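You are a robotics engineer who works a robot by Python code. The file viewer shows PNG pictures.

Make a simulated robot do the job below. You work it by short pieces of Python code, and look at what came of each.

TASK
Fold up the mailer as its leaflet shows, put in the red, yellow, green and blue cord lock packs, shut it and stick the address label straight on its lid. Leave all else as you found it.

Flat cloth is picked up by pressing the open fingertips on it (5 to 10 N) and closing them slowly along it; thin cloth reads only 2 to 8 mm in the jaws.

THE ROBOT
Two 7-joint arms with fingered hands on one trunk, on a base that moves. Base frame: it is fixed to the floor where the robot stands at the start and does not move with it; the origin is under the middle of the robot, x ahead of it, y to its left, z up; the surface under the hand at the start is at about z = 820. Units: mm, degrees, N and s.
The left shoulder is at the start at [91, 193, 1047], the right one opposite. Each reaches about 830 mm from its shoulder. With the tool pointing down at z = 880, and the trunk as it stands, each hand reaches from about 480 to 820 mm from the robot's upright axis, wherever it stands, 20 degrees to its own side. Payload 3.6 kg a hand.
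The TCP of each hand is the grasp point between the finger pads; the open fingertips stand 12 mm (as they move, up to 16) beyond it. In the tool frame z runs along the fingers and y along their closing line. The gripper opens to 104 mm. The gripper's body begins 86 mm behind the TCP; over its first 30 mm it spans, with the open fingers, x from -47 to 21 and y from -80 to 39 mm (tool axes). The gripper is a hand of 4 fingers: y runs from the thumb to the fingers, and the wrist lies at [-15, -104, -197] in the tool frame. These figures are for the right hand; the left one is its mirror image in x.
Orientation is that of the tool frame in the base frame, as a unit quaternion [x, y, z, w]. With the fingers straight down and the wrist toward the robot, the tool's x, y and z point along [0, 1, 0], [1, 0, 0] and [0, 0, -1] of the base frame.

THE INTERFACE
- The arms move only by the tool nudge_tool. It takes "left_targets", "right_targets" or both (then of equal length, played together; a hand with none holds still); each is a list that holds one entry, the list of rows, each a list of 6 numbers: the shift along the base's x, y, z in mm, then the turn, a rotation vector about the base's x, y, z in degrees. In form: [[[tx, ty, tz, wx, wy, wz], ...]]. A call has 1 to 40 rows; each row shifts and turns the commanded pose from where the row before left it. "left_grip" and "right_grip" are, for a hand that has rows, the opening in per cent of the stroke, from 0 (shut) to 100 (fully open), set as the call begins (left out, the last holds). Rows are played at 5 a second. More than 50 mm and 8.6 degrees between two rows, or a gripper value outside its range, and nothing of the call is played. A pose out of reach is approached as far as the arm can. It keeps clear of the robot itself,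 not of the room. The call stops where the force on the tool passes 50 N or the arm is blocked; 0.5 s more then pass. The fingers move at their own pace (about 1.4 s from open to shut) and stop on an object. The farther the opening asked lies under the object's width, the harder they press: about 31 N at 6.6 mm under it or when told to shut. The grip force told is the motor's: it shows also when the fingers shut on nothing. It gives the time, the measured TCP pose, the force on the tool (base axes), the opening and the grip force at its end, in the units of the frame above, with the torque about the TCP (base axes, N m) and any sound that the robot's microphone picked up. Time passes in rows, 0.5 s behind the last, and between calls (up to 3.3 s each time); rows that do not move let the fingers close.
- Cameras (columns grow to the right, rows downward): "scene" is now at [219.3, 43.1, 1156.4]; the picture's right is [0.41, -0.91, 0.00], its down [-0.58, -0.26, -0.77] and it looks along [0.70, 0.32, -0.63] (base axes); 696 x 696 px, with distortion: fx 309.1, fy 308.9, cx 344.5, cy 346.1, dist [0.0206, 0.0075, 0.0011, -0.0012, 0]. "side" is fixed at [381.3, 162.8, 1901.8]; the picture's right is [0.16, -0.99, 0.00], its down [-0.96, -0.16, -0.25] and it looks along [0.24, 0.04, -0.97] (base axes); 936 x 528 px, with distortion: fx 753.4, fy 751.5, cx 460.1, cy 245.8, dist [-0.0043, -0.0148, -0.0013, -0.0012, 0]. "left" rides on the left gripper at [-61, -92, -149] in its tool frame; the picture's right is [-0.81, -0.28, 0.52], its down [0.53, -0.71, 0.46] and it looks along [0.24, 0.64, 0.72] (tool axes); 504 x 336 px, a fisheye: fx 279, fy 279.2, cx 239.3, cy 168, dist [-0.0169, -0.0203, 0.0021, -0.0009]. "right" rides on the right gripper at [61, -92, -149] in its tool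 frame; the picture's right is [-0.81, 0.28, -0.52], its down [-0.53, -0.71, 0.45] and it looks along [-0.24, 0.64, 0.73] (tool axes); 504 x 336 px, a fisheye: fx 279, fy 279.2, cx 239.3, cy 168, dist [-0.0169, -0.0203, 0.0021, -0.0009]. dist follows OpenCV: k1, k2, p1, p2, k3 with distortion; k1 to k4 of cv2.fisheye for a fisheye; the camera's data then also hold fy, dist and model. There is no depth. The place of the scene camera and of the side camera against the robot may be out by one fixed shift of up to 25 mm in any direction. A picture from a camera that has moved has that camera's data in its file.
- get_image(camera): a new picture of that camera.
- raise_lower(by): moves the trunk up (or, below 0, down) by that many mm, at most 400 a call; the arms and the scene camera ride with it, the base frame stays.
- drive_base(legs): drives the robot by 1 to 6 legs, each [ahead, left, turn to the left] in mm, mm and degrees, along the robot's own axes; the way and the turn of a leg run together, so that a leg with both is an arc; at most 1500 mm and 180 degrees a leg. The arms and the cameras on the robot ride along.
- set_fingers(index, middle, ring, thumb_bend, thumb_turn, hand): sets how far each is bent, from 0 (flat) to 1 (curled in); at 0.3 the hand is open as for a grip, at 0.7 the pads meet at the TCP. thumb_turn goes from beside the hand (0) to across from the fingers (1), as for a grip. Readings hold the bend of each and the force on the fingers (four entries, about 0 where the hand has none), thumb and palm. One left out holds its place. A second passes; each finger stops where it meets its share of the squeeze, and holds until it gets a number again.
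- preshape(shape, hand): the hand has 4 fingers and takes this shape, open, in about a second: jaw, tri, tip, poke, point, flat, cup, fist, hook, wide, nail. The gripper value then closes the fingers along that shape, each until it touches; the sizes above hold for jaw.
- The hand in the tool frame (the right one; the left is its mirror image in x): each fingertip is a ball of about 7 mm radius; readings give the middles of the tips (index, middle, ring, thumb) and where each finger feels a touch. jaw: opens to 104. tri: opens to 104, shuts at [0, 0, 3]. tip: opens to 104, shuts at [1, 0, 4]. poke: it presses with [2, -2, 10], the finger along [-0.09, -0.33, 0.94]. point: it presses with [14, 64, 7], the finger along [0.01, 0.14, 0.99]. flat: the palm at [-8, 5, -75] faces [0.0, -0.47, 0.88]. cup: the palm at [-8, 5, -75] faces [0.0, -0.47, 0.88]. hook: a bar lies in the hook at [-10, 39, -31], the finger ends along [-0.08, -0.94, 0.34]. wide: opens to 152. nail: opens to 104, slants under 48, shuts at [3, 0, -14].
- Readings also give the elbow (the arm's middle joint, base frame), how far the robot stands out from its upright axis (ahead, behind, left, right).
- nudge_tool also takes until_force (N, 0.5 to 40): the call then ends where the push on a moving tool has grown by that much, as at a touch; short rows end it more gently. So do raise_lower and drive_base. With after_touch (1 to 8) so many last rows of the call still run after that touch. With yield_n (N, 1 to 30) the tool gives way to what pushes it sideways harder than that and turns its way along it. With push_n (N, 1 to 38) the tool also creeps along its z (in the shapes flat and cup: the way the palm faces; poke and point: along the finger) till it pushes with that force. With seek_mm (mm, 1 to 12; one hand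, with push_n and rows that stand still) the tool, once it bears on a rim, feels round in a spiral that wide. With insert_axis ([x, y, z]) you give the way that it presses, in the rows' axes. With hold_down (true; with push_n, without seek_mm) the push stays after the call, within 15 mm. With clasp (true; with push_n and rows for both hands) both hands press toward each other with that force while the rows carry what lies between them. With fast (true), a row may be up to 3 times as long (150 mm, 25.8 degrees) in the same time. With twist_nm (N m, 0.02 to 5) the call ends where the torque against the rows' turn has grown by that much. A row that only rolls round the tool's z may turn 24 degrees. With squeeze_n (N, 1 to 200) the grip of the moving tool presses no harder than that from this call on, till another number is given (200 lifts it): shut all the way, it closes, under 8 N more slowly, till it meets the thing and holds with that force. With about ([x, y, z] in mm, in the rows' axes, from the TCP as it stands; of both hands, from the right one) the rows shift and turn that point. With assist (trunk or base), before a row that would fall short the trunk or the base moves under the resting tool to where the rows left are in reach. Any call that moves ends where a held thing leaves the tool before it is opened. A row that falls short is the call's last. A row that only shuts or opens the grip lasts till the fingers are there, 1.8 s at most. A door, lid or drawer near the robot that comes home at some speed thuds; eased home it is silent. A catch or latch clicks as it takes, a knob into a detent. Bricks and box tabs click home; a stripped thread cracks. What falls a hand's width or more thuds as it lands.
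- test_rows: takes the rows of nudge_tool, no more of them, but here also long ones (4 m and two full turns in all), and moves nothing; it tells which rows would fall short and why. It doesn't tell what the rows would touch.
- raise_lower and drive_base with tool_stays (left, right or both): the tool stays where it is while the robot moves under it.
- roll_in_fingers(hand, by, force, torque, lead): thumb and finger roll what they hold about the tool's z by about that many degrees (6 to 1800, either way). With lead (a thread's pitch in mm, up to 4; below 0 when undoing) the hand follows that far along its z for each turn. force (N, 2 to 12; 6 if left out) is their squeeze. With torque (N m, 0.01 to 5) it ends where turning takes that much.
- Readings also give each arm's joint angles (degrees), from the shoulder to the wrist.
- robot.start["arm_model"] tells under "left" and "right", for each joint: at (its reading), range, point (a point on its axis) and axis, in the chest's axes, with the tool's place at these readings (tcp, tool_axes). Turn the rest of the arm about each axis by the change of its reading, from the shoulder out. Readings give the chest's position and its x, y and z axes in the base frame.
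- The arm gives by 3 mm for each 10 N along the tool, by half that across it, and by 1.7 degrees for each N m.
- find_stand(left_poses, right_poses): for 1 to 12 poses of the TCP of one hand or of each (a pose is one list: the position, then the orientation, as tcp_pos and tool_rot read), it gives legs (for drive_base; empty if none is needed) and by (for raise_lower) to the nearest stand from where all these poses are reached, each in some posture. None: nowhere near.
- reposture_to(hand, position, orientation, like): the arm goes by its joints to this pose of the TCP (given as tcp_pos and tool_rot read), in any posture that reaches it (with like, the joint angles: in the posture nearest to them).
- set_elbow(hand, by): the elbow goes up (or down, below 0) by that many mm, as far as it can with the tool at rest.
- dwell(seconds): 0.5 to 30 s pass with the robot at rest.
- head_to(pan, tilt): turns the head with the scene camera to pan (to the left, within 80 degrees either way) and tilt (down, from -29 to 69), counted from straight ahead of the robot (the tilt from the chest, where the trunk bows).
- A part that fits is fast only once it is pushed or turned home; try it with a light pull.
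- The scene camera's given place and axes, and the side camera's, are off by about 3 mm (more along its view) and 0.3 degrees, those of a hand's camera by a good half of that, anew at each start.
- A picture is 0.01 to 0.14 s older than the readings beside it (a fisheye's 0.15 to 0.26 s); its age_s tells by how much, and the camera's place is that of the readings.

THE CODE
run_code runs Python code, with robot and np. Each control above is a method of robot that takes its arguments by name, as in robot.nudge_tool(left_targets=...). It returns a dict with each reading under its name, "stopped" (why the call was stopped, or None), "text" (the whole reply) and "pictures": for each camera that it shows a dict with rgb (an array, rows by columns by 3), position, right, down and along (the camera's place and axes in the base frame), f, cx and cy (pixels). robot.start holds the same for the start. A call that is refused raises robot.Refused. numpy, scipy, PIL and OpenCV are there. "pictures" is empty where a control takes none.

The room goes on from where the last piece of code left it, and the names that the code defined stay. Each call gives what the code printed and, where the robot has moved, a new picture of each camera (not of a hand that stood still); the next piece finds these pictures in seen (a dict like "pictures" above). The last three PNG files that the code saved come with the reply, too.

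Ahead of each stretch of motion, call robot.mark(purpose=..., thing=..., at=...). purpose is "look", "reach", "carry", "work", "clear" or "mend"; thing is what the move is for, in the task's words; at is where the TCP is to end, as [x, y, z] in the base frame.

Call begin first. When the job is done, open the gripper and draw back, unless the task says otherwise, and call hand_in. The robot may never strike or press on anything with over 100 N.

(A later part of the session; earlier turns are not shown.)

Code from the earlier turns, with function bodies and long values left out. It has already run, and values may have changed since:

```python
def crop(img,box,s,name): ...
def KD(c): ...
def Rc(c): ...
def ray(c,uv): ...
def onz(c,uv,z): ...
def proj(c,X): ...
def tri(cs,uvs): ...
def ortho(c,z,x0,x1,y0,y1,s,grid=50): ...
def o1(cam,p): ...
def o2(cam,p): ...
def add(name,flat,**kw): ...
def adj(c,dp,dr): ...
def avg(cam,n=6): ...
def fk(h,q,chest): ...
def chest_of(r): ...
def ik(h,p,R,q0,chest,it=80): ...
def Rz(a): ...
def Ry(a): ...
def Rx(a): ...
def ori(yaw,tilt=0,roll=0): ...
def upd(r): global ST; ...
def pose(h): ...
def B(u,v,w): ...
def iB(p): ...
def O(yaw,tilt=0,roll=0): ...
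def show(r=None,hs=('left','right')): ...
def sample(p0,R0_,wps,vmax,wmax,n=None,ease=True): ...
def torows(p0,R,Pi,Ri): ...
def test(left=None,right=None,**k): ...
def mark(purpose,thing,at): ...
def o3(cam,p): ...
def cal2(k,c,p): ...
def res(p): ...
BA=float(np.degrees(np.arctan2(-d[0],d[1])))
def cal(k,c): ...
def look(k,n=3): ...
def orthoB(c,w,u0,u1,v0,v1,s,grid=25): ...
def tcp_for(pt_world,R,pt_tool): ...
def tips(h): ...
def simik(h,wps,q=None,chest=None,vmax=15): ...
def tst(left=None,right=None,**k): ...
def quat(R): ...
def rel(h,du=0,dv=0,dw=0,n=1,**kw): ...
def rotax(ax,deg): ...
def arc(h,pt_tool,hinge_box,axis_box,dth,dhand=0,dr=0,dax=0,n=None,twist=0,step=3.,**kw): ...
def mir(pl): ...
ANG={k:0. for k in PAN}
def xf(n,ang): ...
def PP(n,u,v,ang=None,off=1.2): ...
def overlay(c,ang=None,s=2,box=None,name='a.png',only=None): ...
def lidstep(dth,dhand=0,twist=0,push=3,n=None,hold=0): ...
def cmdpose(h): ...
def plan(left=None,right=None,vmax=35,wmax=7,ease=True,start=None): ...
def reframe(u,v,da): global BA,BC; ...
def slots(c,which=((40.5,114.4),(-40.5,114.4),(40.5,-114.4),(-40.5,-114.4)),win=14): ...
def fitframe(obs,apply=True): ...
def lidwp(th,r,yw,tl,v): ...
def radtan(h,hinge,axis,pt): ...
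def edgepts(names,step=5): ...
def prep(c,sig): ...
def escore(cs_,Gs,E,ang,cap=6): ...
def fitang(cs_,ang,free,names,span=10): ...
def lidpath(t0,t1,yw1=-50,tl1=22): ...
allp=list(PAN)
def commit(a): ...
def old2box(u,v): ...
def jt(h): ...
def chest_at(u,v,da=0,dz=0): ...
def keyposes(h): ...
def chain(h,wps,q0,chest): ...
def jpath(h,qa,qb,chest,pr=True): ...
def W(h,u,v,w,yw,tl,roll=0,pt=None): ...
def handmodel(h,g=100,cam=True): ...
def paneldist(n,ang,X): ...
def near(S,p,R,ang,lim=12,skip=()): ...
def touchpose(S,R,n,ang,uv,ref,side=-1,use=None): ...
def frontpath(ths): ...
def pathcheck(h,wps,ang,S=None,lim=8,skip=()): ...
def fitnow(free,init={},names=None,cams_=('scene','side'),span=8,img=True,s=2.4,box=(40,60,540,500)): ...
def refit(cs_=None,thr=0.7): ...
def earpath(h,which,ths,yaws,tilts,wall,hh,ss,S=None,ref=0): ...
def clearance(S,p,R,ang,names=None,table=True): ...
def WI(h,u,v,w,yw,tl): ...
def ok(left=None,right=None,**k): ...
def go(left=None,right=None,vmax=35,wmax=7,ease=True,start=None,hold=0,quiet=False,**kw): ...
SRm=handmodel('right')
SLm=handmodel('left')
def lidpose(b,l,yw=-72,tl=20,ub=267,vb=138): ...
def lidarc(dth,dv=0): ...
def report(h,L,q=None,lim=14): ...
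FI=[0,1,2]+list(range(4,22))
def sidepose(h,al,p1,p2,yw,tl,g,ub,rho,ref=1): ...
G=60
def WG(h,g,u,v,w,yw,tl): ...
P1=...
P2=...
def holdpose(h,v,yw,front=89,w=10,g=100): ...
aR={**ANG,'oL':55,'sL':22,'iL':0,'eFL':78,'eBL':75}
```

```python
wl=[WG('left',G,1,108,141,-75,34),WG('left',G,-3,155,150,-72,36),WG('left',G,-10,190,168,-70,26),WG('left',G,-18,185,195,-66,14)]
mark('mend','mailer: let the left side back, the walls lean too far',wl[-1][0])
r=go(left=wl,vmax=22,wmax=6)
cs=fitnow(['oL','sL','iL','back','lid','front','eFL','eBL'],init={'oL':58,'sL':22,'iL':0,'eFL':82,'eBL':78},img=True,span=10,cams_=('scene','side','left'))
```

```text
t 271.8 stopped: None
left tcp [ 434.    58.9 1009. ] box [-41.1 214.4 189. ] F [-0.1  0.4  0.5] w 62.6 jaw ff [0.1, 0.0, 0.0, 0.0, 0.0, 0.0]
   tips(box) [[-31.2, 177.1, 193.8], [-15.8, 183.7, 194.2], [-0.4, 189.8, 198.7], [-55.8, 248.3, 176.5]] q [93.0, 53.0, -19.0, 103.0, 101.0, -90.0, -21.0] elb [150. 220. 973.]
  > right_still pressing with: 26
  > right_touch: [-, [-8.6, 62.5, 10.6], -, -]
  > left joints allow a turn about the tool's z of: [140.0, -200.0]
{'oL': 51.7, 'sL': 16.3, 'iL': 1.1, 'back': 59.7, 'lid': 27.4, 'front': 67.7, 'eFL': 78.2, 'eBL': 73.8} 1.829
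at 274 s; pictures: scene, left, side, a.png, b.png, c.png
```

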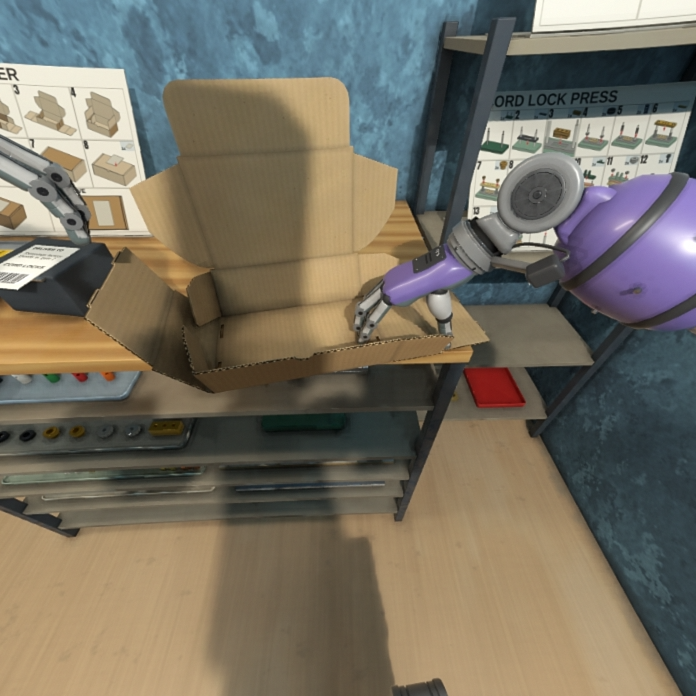

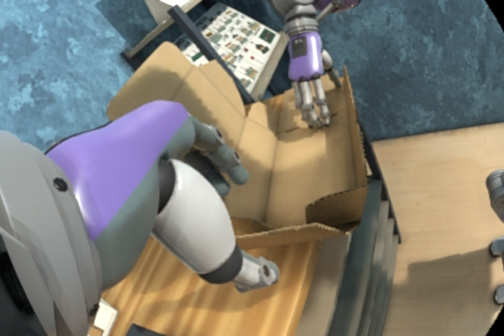

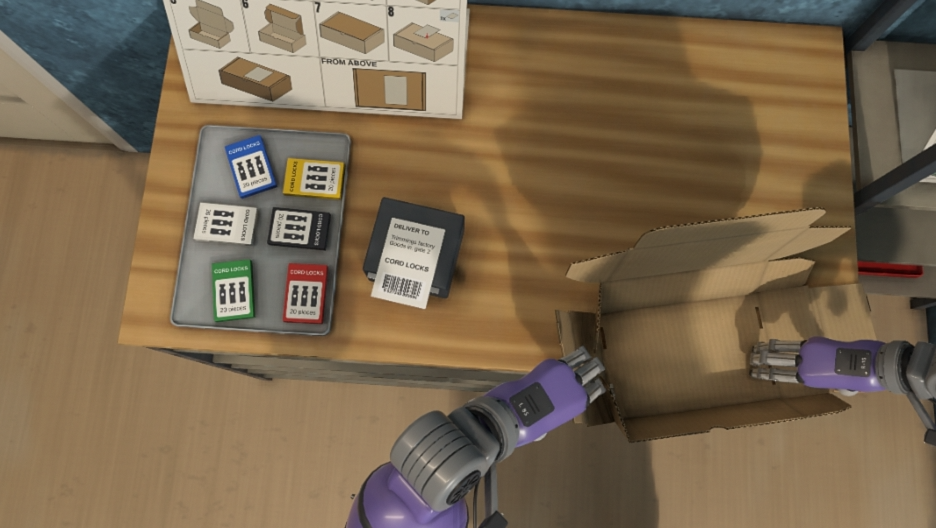

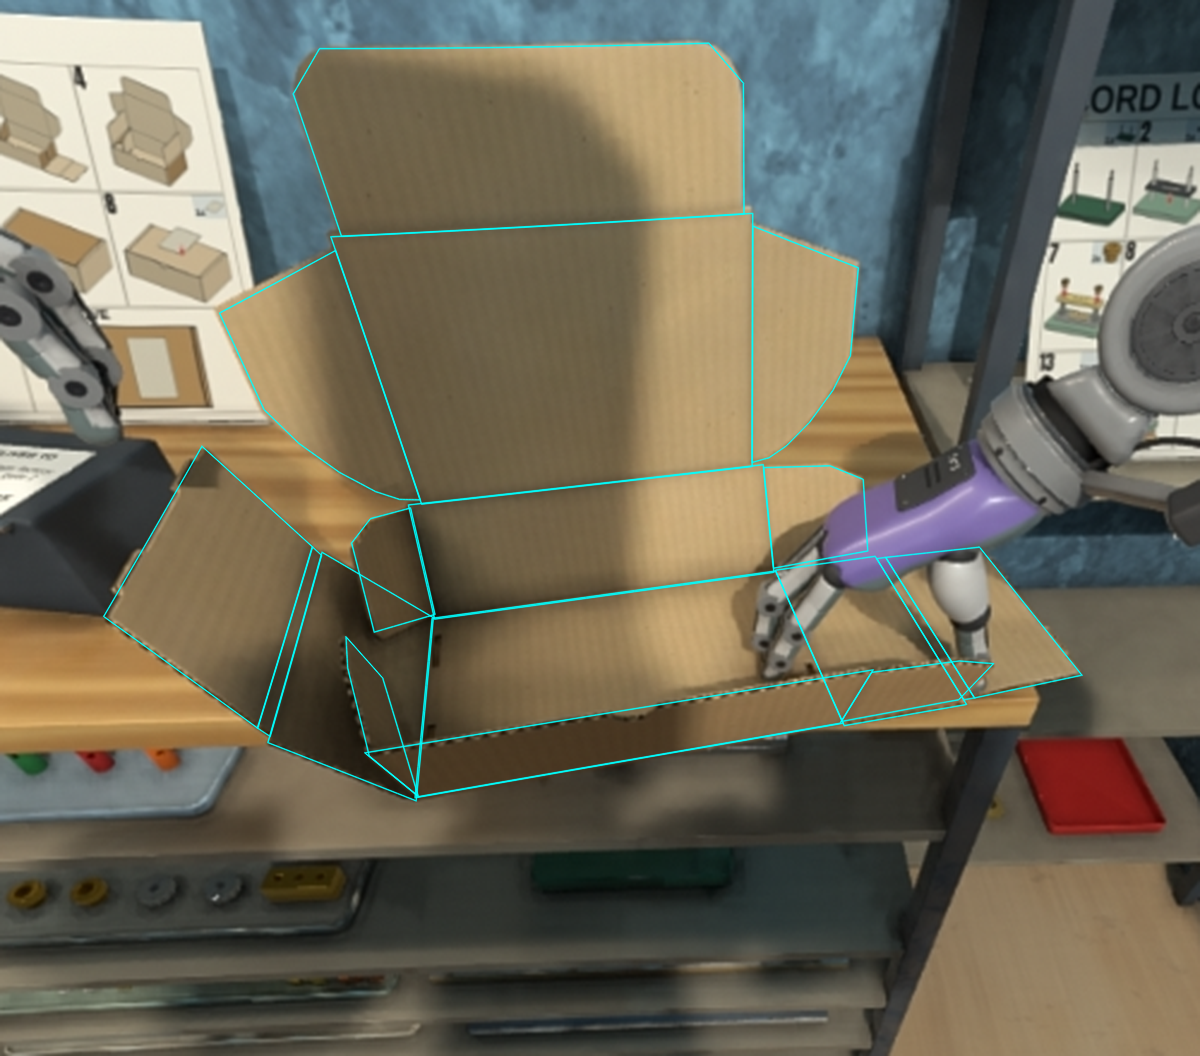

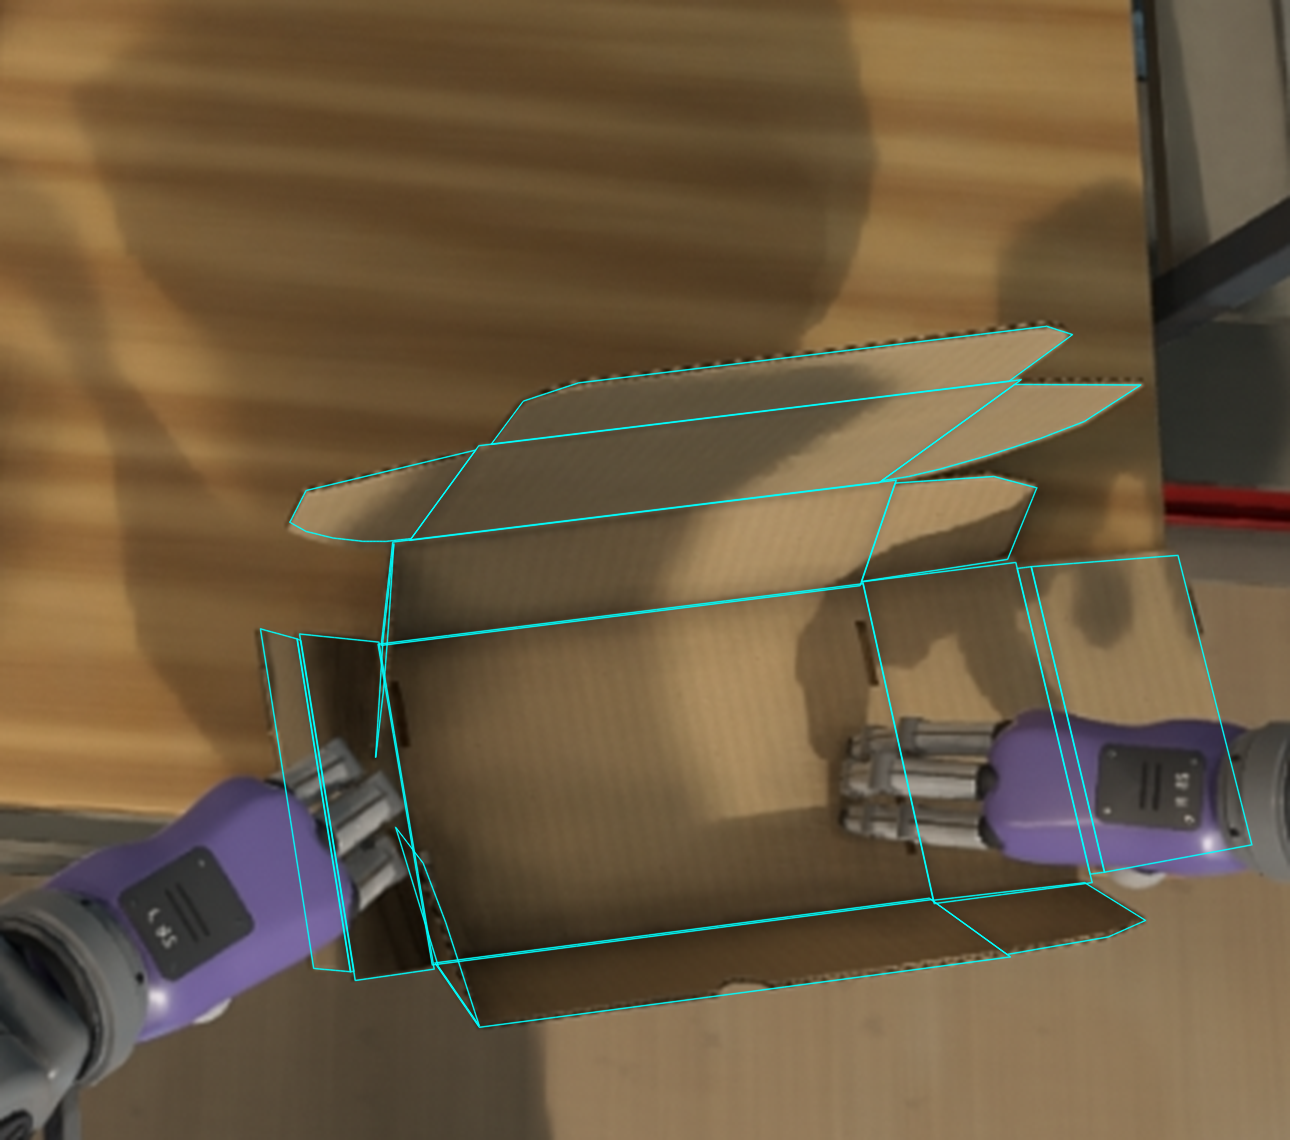

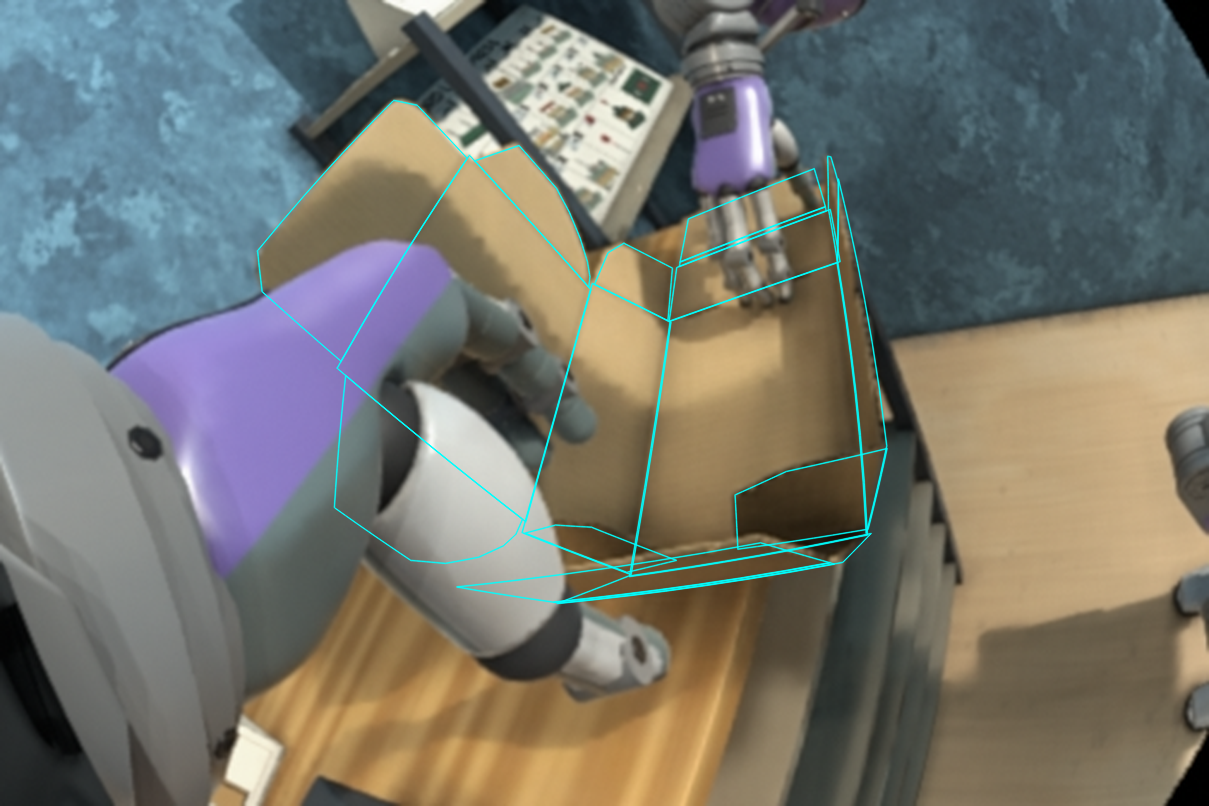

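```python
uh,ph,Rh=holdpose('left',0,38,front=90,w=13)
print(uh)
dU=lambda x:Rz(BA)@np.array([x,0,0.]); dV=lambda x:Rz(BA)@np.array([0,x,0.]); dW=lambda x:np.array([0,0,float(x)])
wl=[WG('left',100,-25,90,190,-54,6),(ph+dU(-38)+dV(8)+dW(105),Rh),(ph+dU(-38)+dW(50),Rh),(ph+dU(-32)+dW(10),Rh)]
pathcheck('left',wl,ANG,lim=22); tst(left=wl+[(ph,Rh)])
# right hand
def WR(h,g,u,v,w,yw,tl,rl,ref=0,S=None):
    S=handmodel(h,g) if S is None else S; R=O(yw,tl,rl); return (B(u,v,w)-R@S[ref,:3],R)
A1={**ANG,'front':90}
def earp(h,which,L,g,ref,use,A):
    sg=1 if h=='left' else -1; S=handmodel(h,g); n='e'+which+('L' if sg>0 else 'R'); out=[]
    for th,hh,ss,o in L:
        R=O(*o); a={**A,n:th}; p,d=touchpose(S,R,n,a,((1 if which=='B' else -1)*(76+hh),sg*(118+ss)),ref,use=use); out.append((p,R,a,d,S))
    return out
def rep2(h,L,q=None,lim=14,other=None):
    for p,R,a,d,S in L:
        q,e,elb=simik(h,[(p,R)],q); T=iB(p+S[:4,:3]@R.T).round().astype(int); gp=''
        if other: 
            X=p+S[:,:3]@R.T; Y=other[0]+other[2][:,:3]@other[1].T; gp=(np.linalg.norm(X[:,None]-Y[None],axis=2)-S[:,3][:,None]-other[2][:,3][None]).min().round()
        print(T[0].tolist(),T[2].tolist(),T[3].tolist(),d,q.astype(int).tolist(),e,elb,gp,near(S,p,R,a,lim))
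    return q
EB=earp('right','B',[(0,54,54,(10,0,55)),(30,52,54,(10,0,55)),(60,48,54,(12,0,55)),(90,44,54,(15,0,55)),(110,42,55,(18,0,55)),(131,40,56,(20,0,55))],60,0,FI,A1)
q,e,elb=simik('right',[WR('right',60,0,-160,50,55,0,20),WR('right',60,70,-215,50,25,0,45)]); print(q,e,elb)
q=rep2('right',EB,q,other=(ph,Rh,SLm))
TH=[3]+list(range(22,26))
A2={**A1,'eBR':76}
EF=earp('right','F',[(0,46,56,(0,0,60)),(30,46,56,(0,0,60)),(60,46,56,(-3,0,60)),(90,46,56,(-6,0,60)),(110,46,56,(-8,0,60)),(131,46,56,(-10,0,60))],30,3,TH,A2)
q=rep2('right',EF,q,other=(ph,Rh,SLm))
for o in [(10,0,70),(0,0,70),(0,0,80)]:
    print(simik('right',[(B(0,-100,55),O(*o))],q))
```

```text
8.0
left near: {'front': (6, 24, 0.96), 'base': (14, 1, 0.96), 'table': (16, 1, 0.96)}
12 ['every row is in reach']
[ 94.  47. -40.  62. 110. -79.  -8.] 0.0 [ 378. -592.  953.]
[110, -172, 44] [116, -194, 18] [35, -190, 39] 8.0 [84, 42, -31, 70, 102, -65, 10] 0.0 [ 367. -577.  911.] 161.0 {'eBR': (0, 0), 'table': (11, 2)}
[85, -169, 56] [90, -190, 30] [10, -186, 52] 8.0 [79, 44, -26, 80, 100, -65, 15] 0.0 [ 351. -594.  903.] 153.0 {'eBR': (0, 0)}
[63, -152, 64] [69, -173, 38] [-11, -172, 60] 8.0 [77, 45, -25, 86, 99, -66, 19] 0.0 [ 343. -600.  898.] 133.0 {'eBR': (0, 0)}
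[52, -126, 66] [59, -147, 41] [-22, -150, 62] 8.0 [77, 44, -25, 89, 98, -67, 20] 0.0 [ 345. -593.  893.] 105.0 {'eBR': (0, 0)}
[50, -107, 65] [59, -127, 39] [-22, -135, 60] 8.0 [78, 41, -26, 88, 98, -68, 19] 0.0 [ 352. -579.  891.] 87.0 {'eBR': (0, 0)}
[55, -88, 60] [64, -108, 34] [-16, -118, 55] 8.5 [80, 38, -28, 85, 97, -69, 17] 0.0 [ 360. -564.  888.] 73.0 {'back': (12, 18), 'eBR': (0, 1)}
[-38, -170, 52] [-37, -190, 25] [-84, -174, 47] 8.0 [43, 56, -4, 115, 95, -49, 35] 0.0 [ 238. -672.  882.] 141.0 {'eFR': (0, 3)}
[-9, -167, 52] [-8, -186, 25] [-55, -170, 47] 8.0 [51, 52, -9, 109, 93, -52, 35] 0.0 [ 263. -651.  871.] 133.0 {'eFR': (0, 3)}
[15, -151, 52] [15, -171, 25] [-32, -153, 47] 8.0 [56, 49, -13, 108, 85, -51, 41] 0.0 [ 278. -635.  865.] 119.0 {'eFR': (0, 3), 'eBR': (10, 0)}
[26, -127, 52] [25, -147, 25] [-20, -126, 47] 8.0 [58, 46, -17, 111, 75, -49, 51] 0.0 [ 287. -621.  858.] 95.0 {'eFR': (0, 3), 'eBR': (-7, 4)}
[25, -109, 52] [24, -129, 25] [-21, -106, 47] 8.0 [58, 45, -19, 114, 67, -49, 58] 0.0 [ 288. -614.  852.] 76.0 {'eFR': (0, 3), 'eBR': (-8, 6)}
[17, -91, 52] [15, -111, 25] [-28, -87, 47] 8.0 [57, 43, -20, 118, 59, -50, 66] 0.0 [ 284. -608.  844.] 60.0 {'front': (10, 25), 'eFR': (0, 3), 'eBR': (-7, 13)}
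(array([ 64.,  39., -18.,  96.,  99., -57.,  26.]), np.float64(0.0), array([ 310., -582.,  845.]))
(array([ 58.,  42., -19., 106.,  88., -45.,  40.]), np.float64(0.0), array([ 289., -604.,  844.]))
(array([ 53.,  37., -13., 102.,  97., -45.,  32.]), np.float64(0.0), array([ 272., -586.,  819.]))
at 276 s; pictures: scene, side
```

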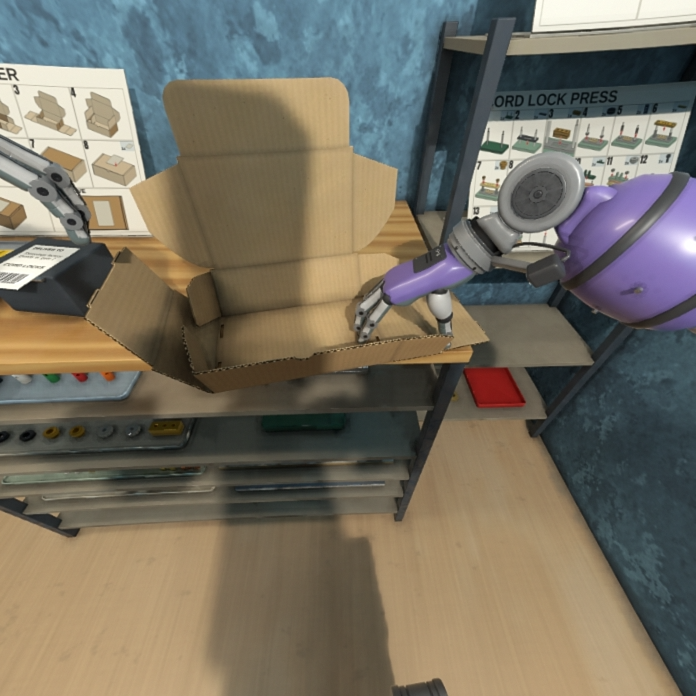

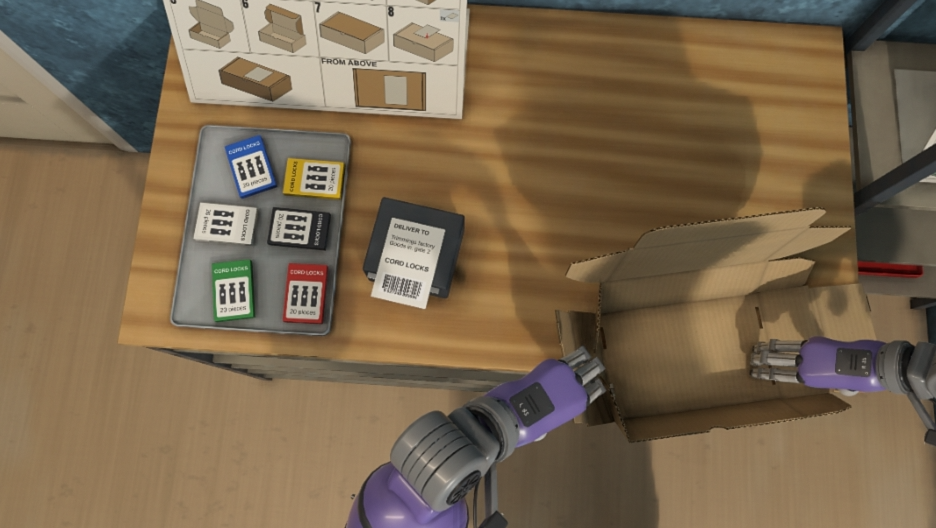

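```python
mark('reach','mailer: base and front wall',wl[-1][0])
go(left=wl,vmax=32,left_grip=100)
mark('work','mailer: stand the front wall up, hold the base',ph)
go(left=[(ph+dU(-15)+dW(5),Rh),(ph+dW(3),Rh)],vmax=9)
cs=fitnow(['front','du','dv','yaw'],init={'front':87},img=True,span=5,cams_=('scene','side','left'))
```

```text
t 279.3 stopped: None
left tcp [ 448.5 -132.   849.3] box [-80.8  27.1  29.3] F [-0.2  0.8  0.5] w 97.3 jaw ff [0.0, 0.1, 0.0, 0.0, 0.1, 0.0]
   tips(box) [[-39.1, -12.7, 25.1], [-28.1, -1.4, 23.6], [-17.5, 12.2, 27.0], [-127.9, 64.0, 30.5]] q [96.0, 34.0, -56.0, 124.0, 54.0, -89.0, 39.0] elb [234. 148. 927.]
  > right_still pressing with: 26
  > right_touch: [-, [-9.0, 62.0, 13.0], -, -]
  > left joints allow a turn about the tool's z of: [200.0, -130.0]
t 281.2 stopped: None
left tcp [ 483.2 -119.9  844.3] box [-44.1  29.   24.3] F [-4.7  2.1  1.3] w 103.1 jaw ff [0.0, 0.0, 0.0, 0.1, 5.4, 0.1]
   tips(box) [[-2.3, -10.7, 20.2], [8.8, 0.7, 18.9], [19.3, 14.2, 22.4], [-93.1, 65.3, 24.9]] q [96.0, 33.0, -56.0, 117.0, 53.0, -86.0, 34.0] elb [242. 141. 931.]
  > left_touch: [-, -, -, [1.2, -34.9, -50.7]]
  > right_still pressing with: 26
  > right_touch: [-, [-8.6, 61.5, 10.6], -, -]
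  > left joints allow a turn about the tool's z of: [190.0, -140.0]
{'front': 91.8, 'du': 3.5, 'dv': 0.5, 'yaw': -0.9} 1.389
at 283 s; pictures: scene, left, side, a.png, b.png, c.png
```

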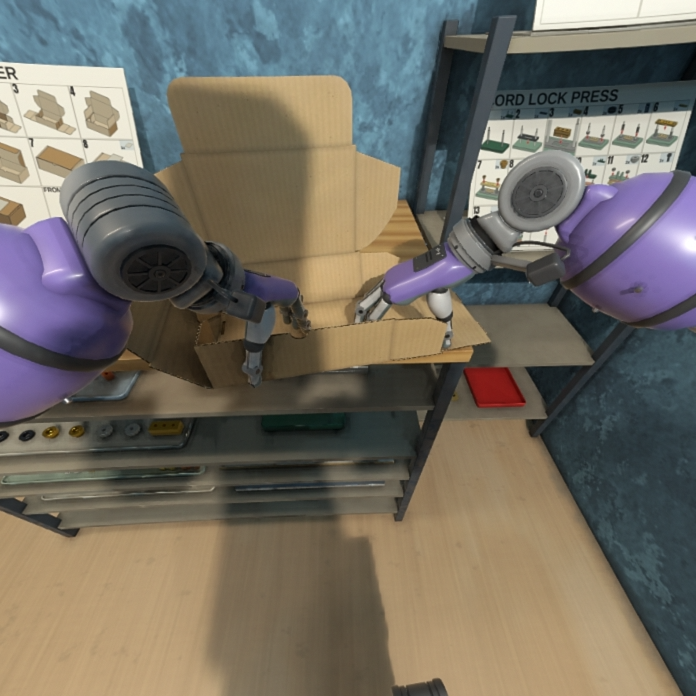

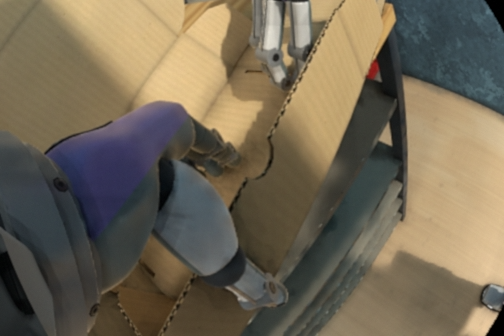

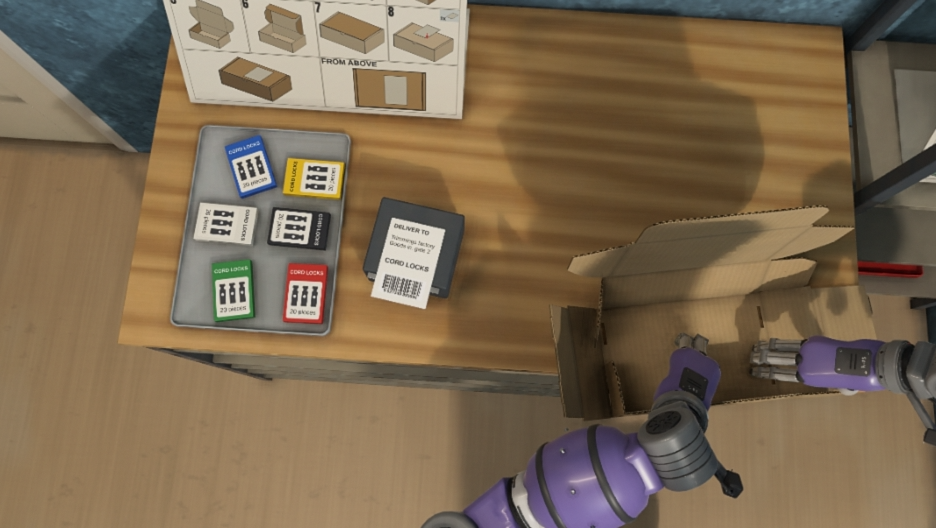

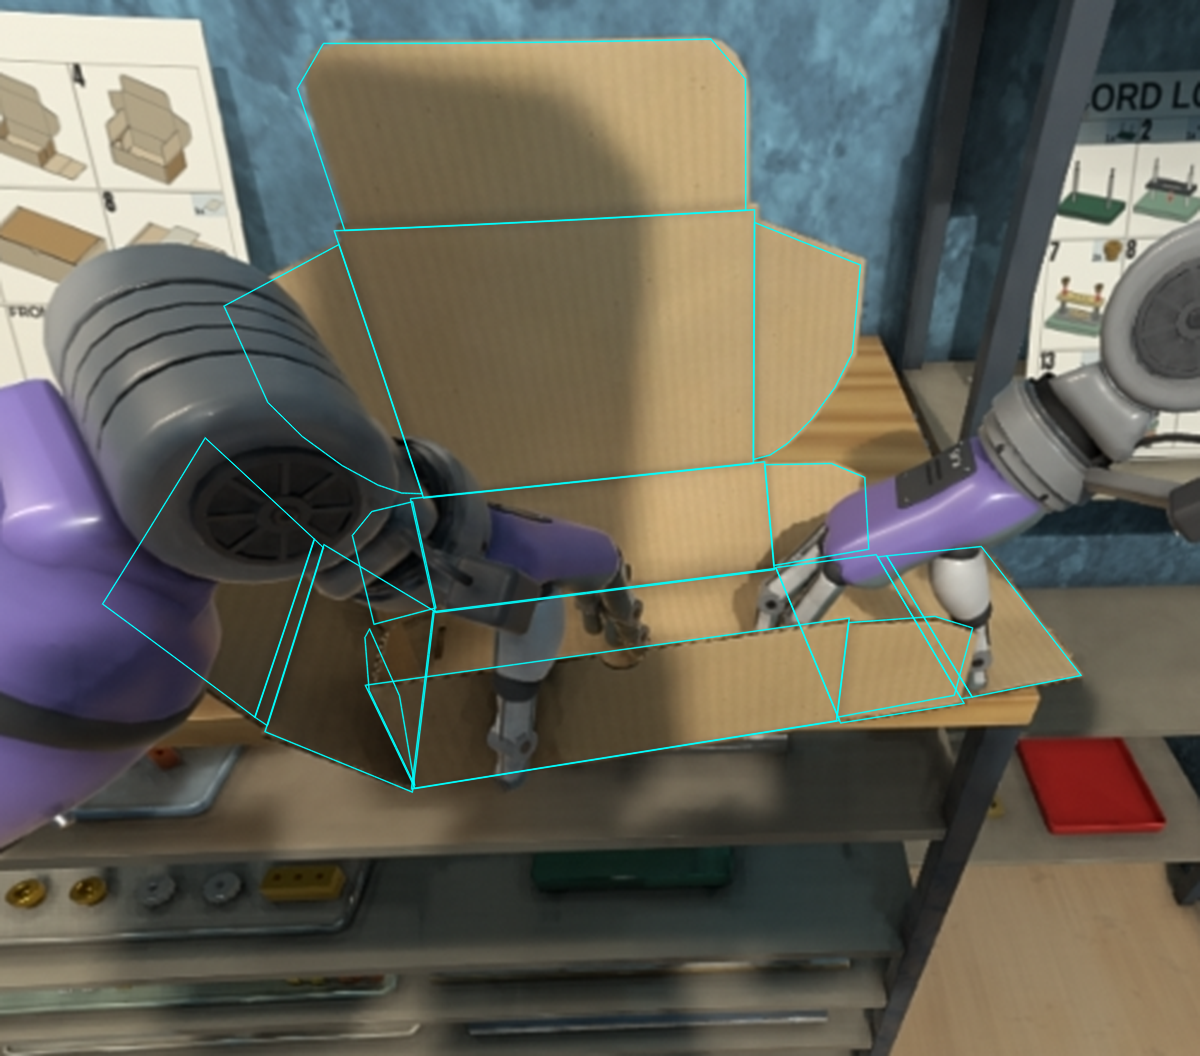

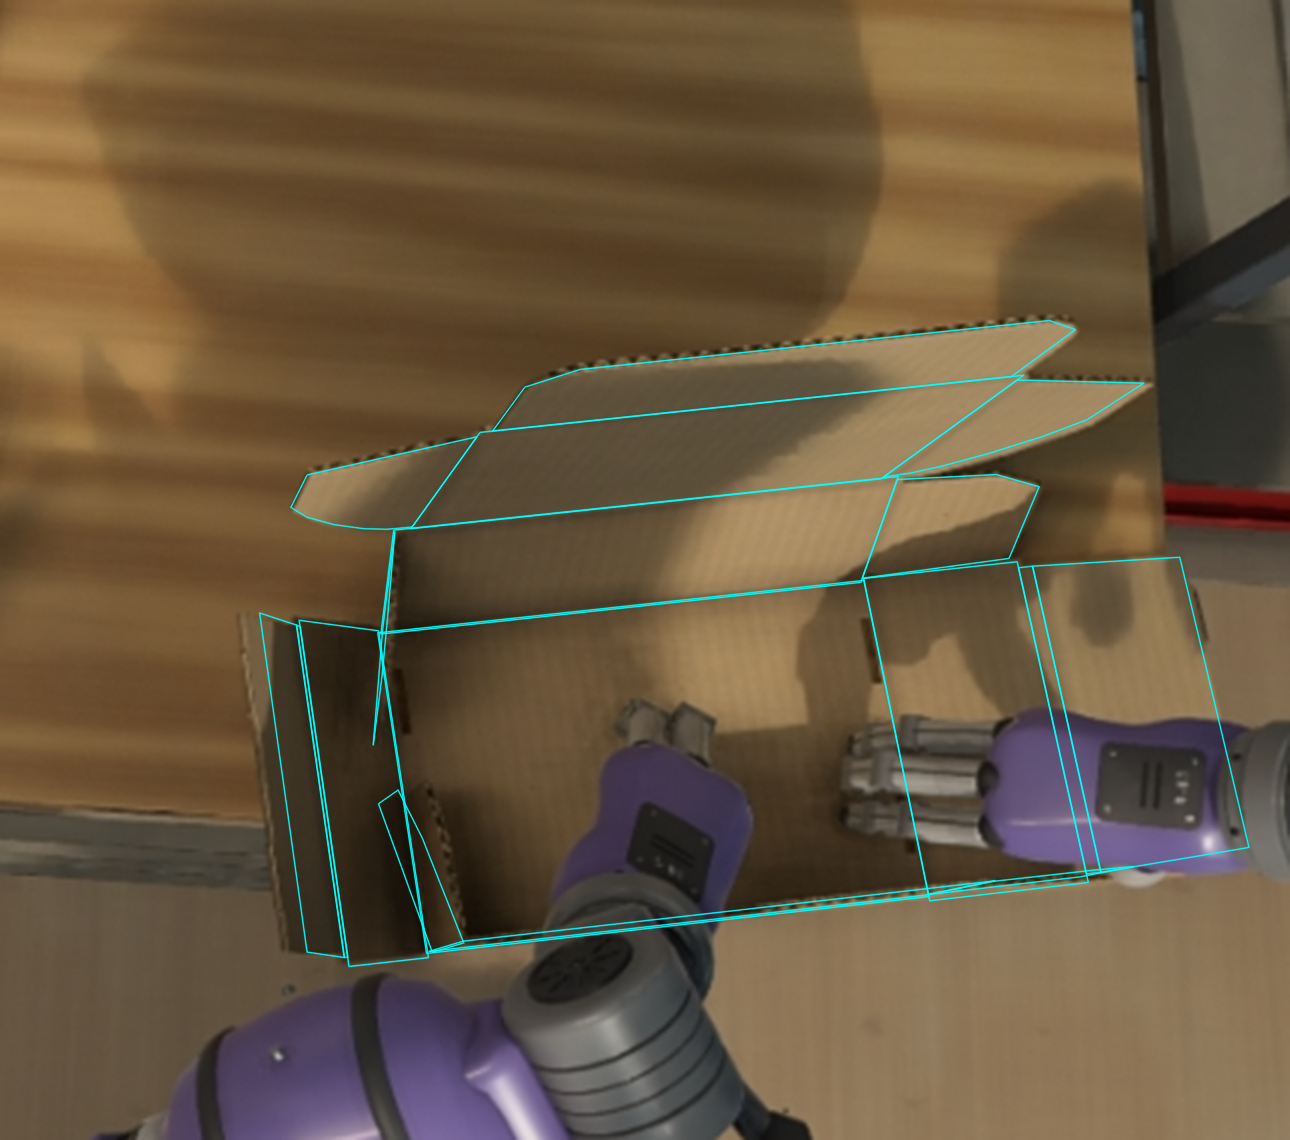

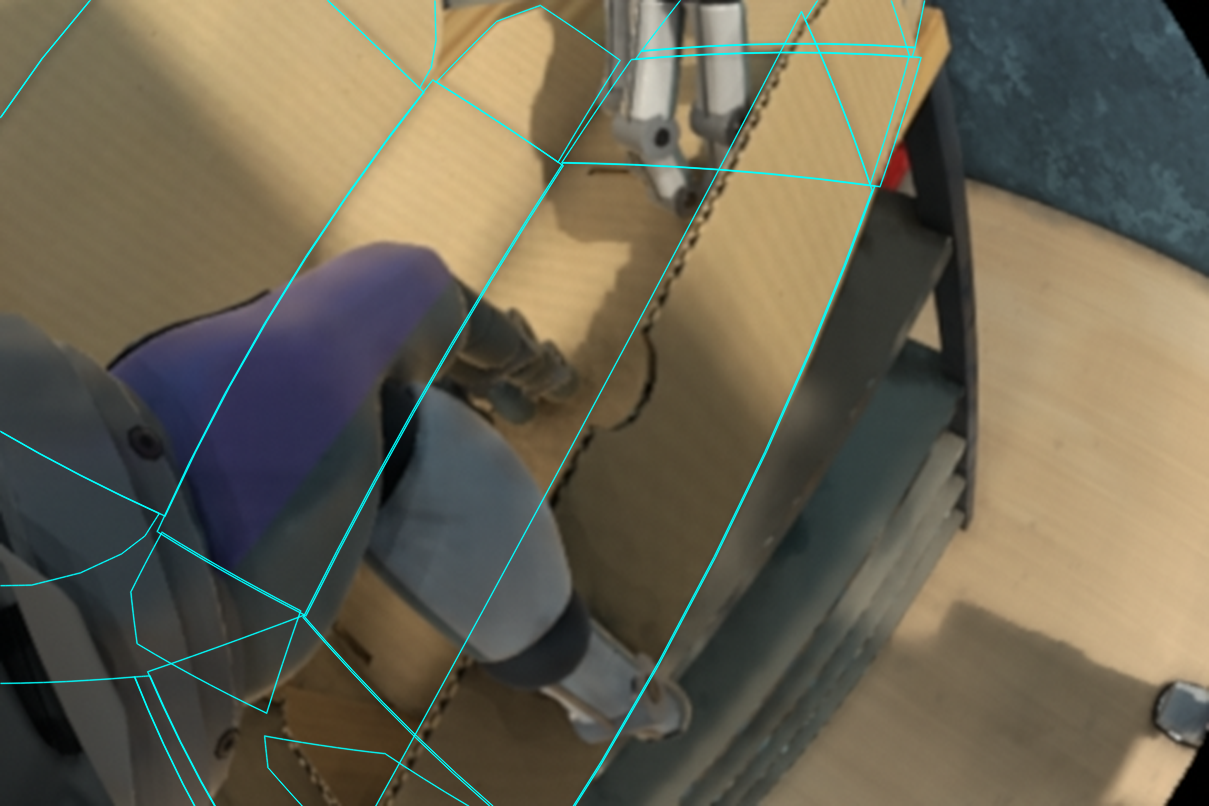

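```python
mark('work','mailer: hold the base down',pose('left')[0]-dW(12))
rel('left',du=-6,dw=-20,n=7,until_force=9)
r=upd(robot.nudge_tool(left_targets=[[[0]*6]*4],push_n=24,hold_down=True)); show(r)
cs=[look('scene'),look('side'),look('left'),look('right')]
refit(cs[:2])
a=fitang(cs,{**ANG,'oL':47,'eFL':90},['front','back','lid','oL','sL','eFL','eBL'],allp,5); commit(a)
overlay(cs[0],ANG,2.4,(40,60,540,500),'a.png'); overlay(cs[1],ANG,3,(470,100,900,480),'b.png')
```

```text
t 285.3 stopped: stopped in row 6 (left hand): the force on the tool changed by as much as was asked; the commanded pose now lies on the row's line, as far along as the tool got
left tcp [ 483.6 -121.7  836.1] box [-48.1  25.8  16.1] F [-1.   0.4  2.3] w 92.9 jaw ff [0.0, 2.1, 0.0, 0.0, 1.1, 0.0]
   tips(box) [[-5.6, -13.0, 12.5], [6.5, -0.8, 11.5], [15.5, 12.3, 14.5], [-94.3, 58.2, 15.6]] q [95.0, 33.0, -57.0, 118.0, 52.0, -85.0, 34.0] elb [238. 142. 925.]
  > left_touch: [-, [9.4, 62.1, 10.9], -, [1.9, -33.1, -60.0]]
  > right_still pressing with: 26
  > right_touch: [-, [-8.9, 61.5, 11.3], -, -]
  > left joints allow a turn about the tool's z of: [190.0, -140.0]
  > stopped in row 6 (left hand): the force on the tool changed by as much as was asked; the commanded pose now lies on the row's line, as far along as the tool got
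t 286.7 stopped: None
left tcp [ 483.1 -121.1  834.1] box [-48.5  26.5  14.1] F [-3.9  3.1 20.4] w 92.0 jaw ff [0.0, 19.1, 0.1, 0.1, 1.8, 0.1]
   tips(box) [[-6.0, -12.5, 12.3], [5.4, 0.4, 12.4], [15.1, 12.7, 14.7], [-92.9, 59.9, 12.7]] q [94.0, 34.0, -57.0, 118.0, 50.0, -83.0, 34.0] elb [230. 144. 917.]
right tcp [ 529.  -289.   834.7] box [ -48.6 -147.5   14.7] F [-0.6 -1.8 26.2] w 94.6 jaw ff [0.0, 26.5, 0.0, 0.0, 0.2, 0.0]
   tips(box) [[-36.6, -90.0, 12.9], [-20.4, -94.9, 11.9], [-3.2, -99.3, 15.8], [-66.5, -204.9, 12.5]] q [93.0, 52.0, -50.0, 104.0, 92.0, -74.0, -31.0] elb [ 365. -617.  951.]
  > left_mean force: [-3.82, 0.85, 15.81]
  > left_still pressing with: 24
  > left_touch: [-, [8.2, 60.7, 10.7], -, [1.2, -30.7, -64.1]]
  > right_mean force: [-0.18, -1.3, 25.15]
  > right_still pressing with: 26
  > right_touch: [-, [-8.2, 61.6, 12.7], -, -]
  > left joints allow a turn about the tool's z of: [190.0, -140.0]
shift [ 1.62 -1.5 ] turn 0.0 res 0.1
{'front': 89.7, 'back': 58.2, 'lid': 29.9, 'oL': 46.5, 'sL': 19.1, 'eFL': 91.1, 'eBL': 76.8} 1.76
at 289 s; pictures: scene, left, side, a.png, b.png
```

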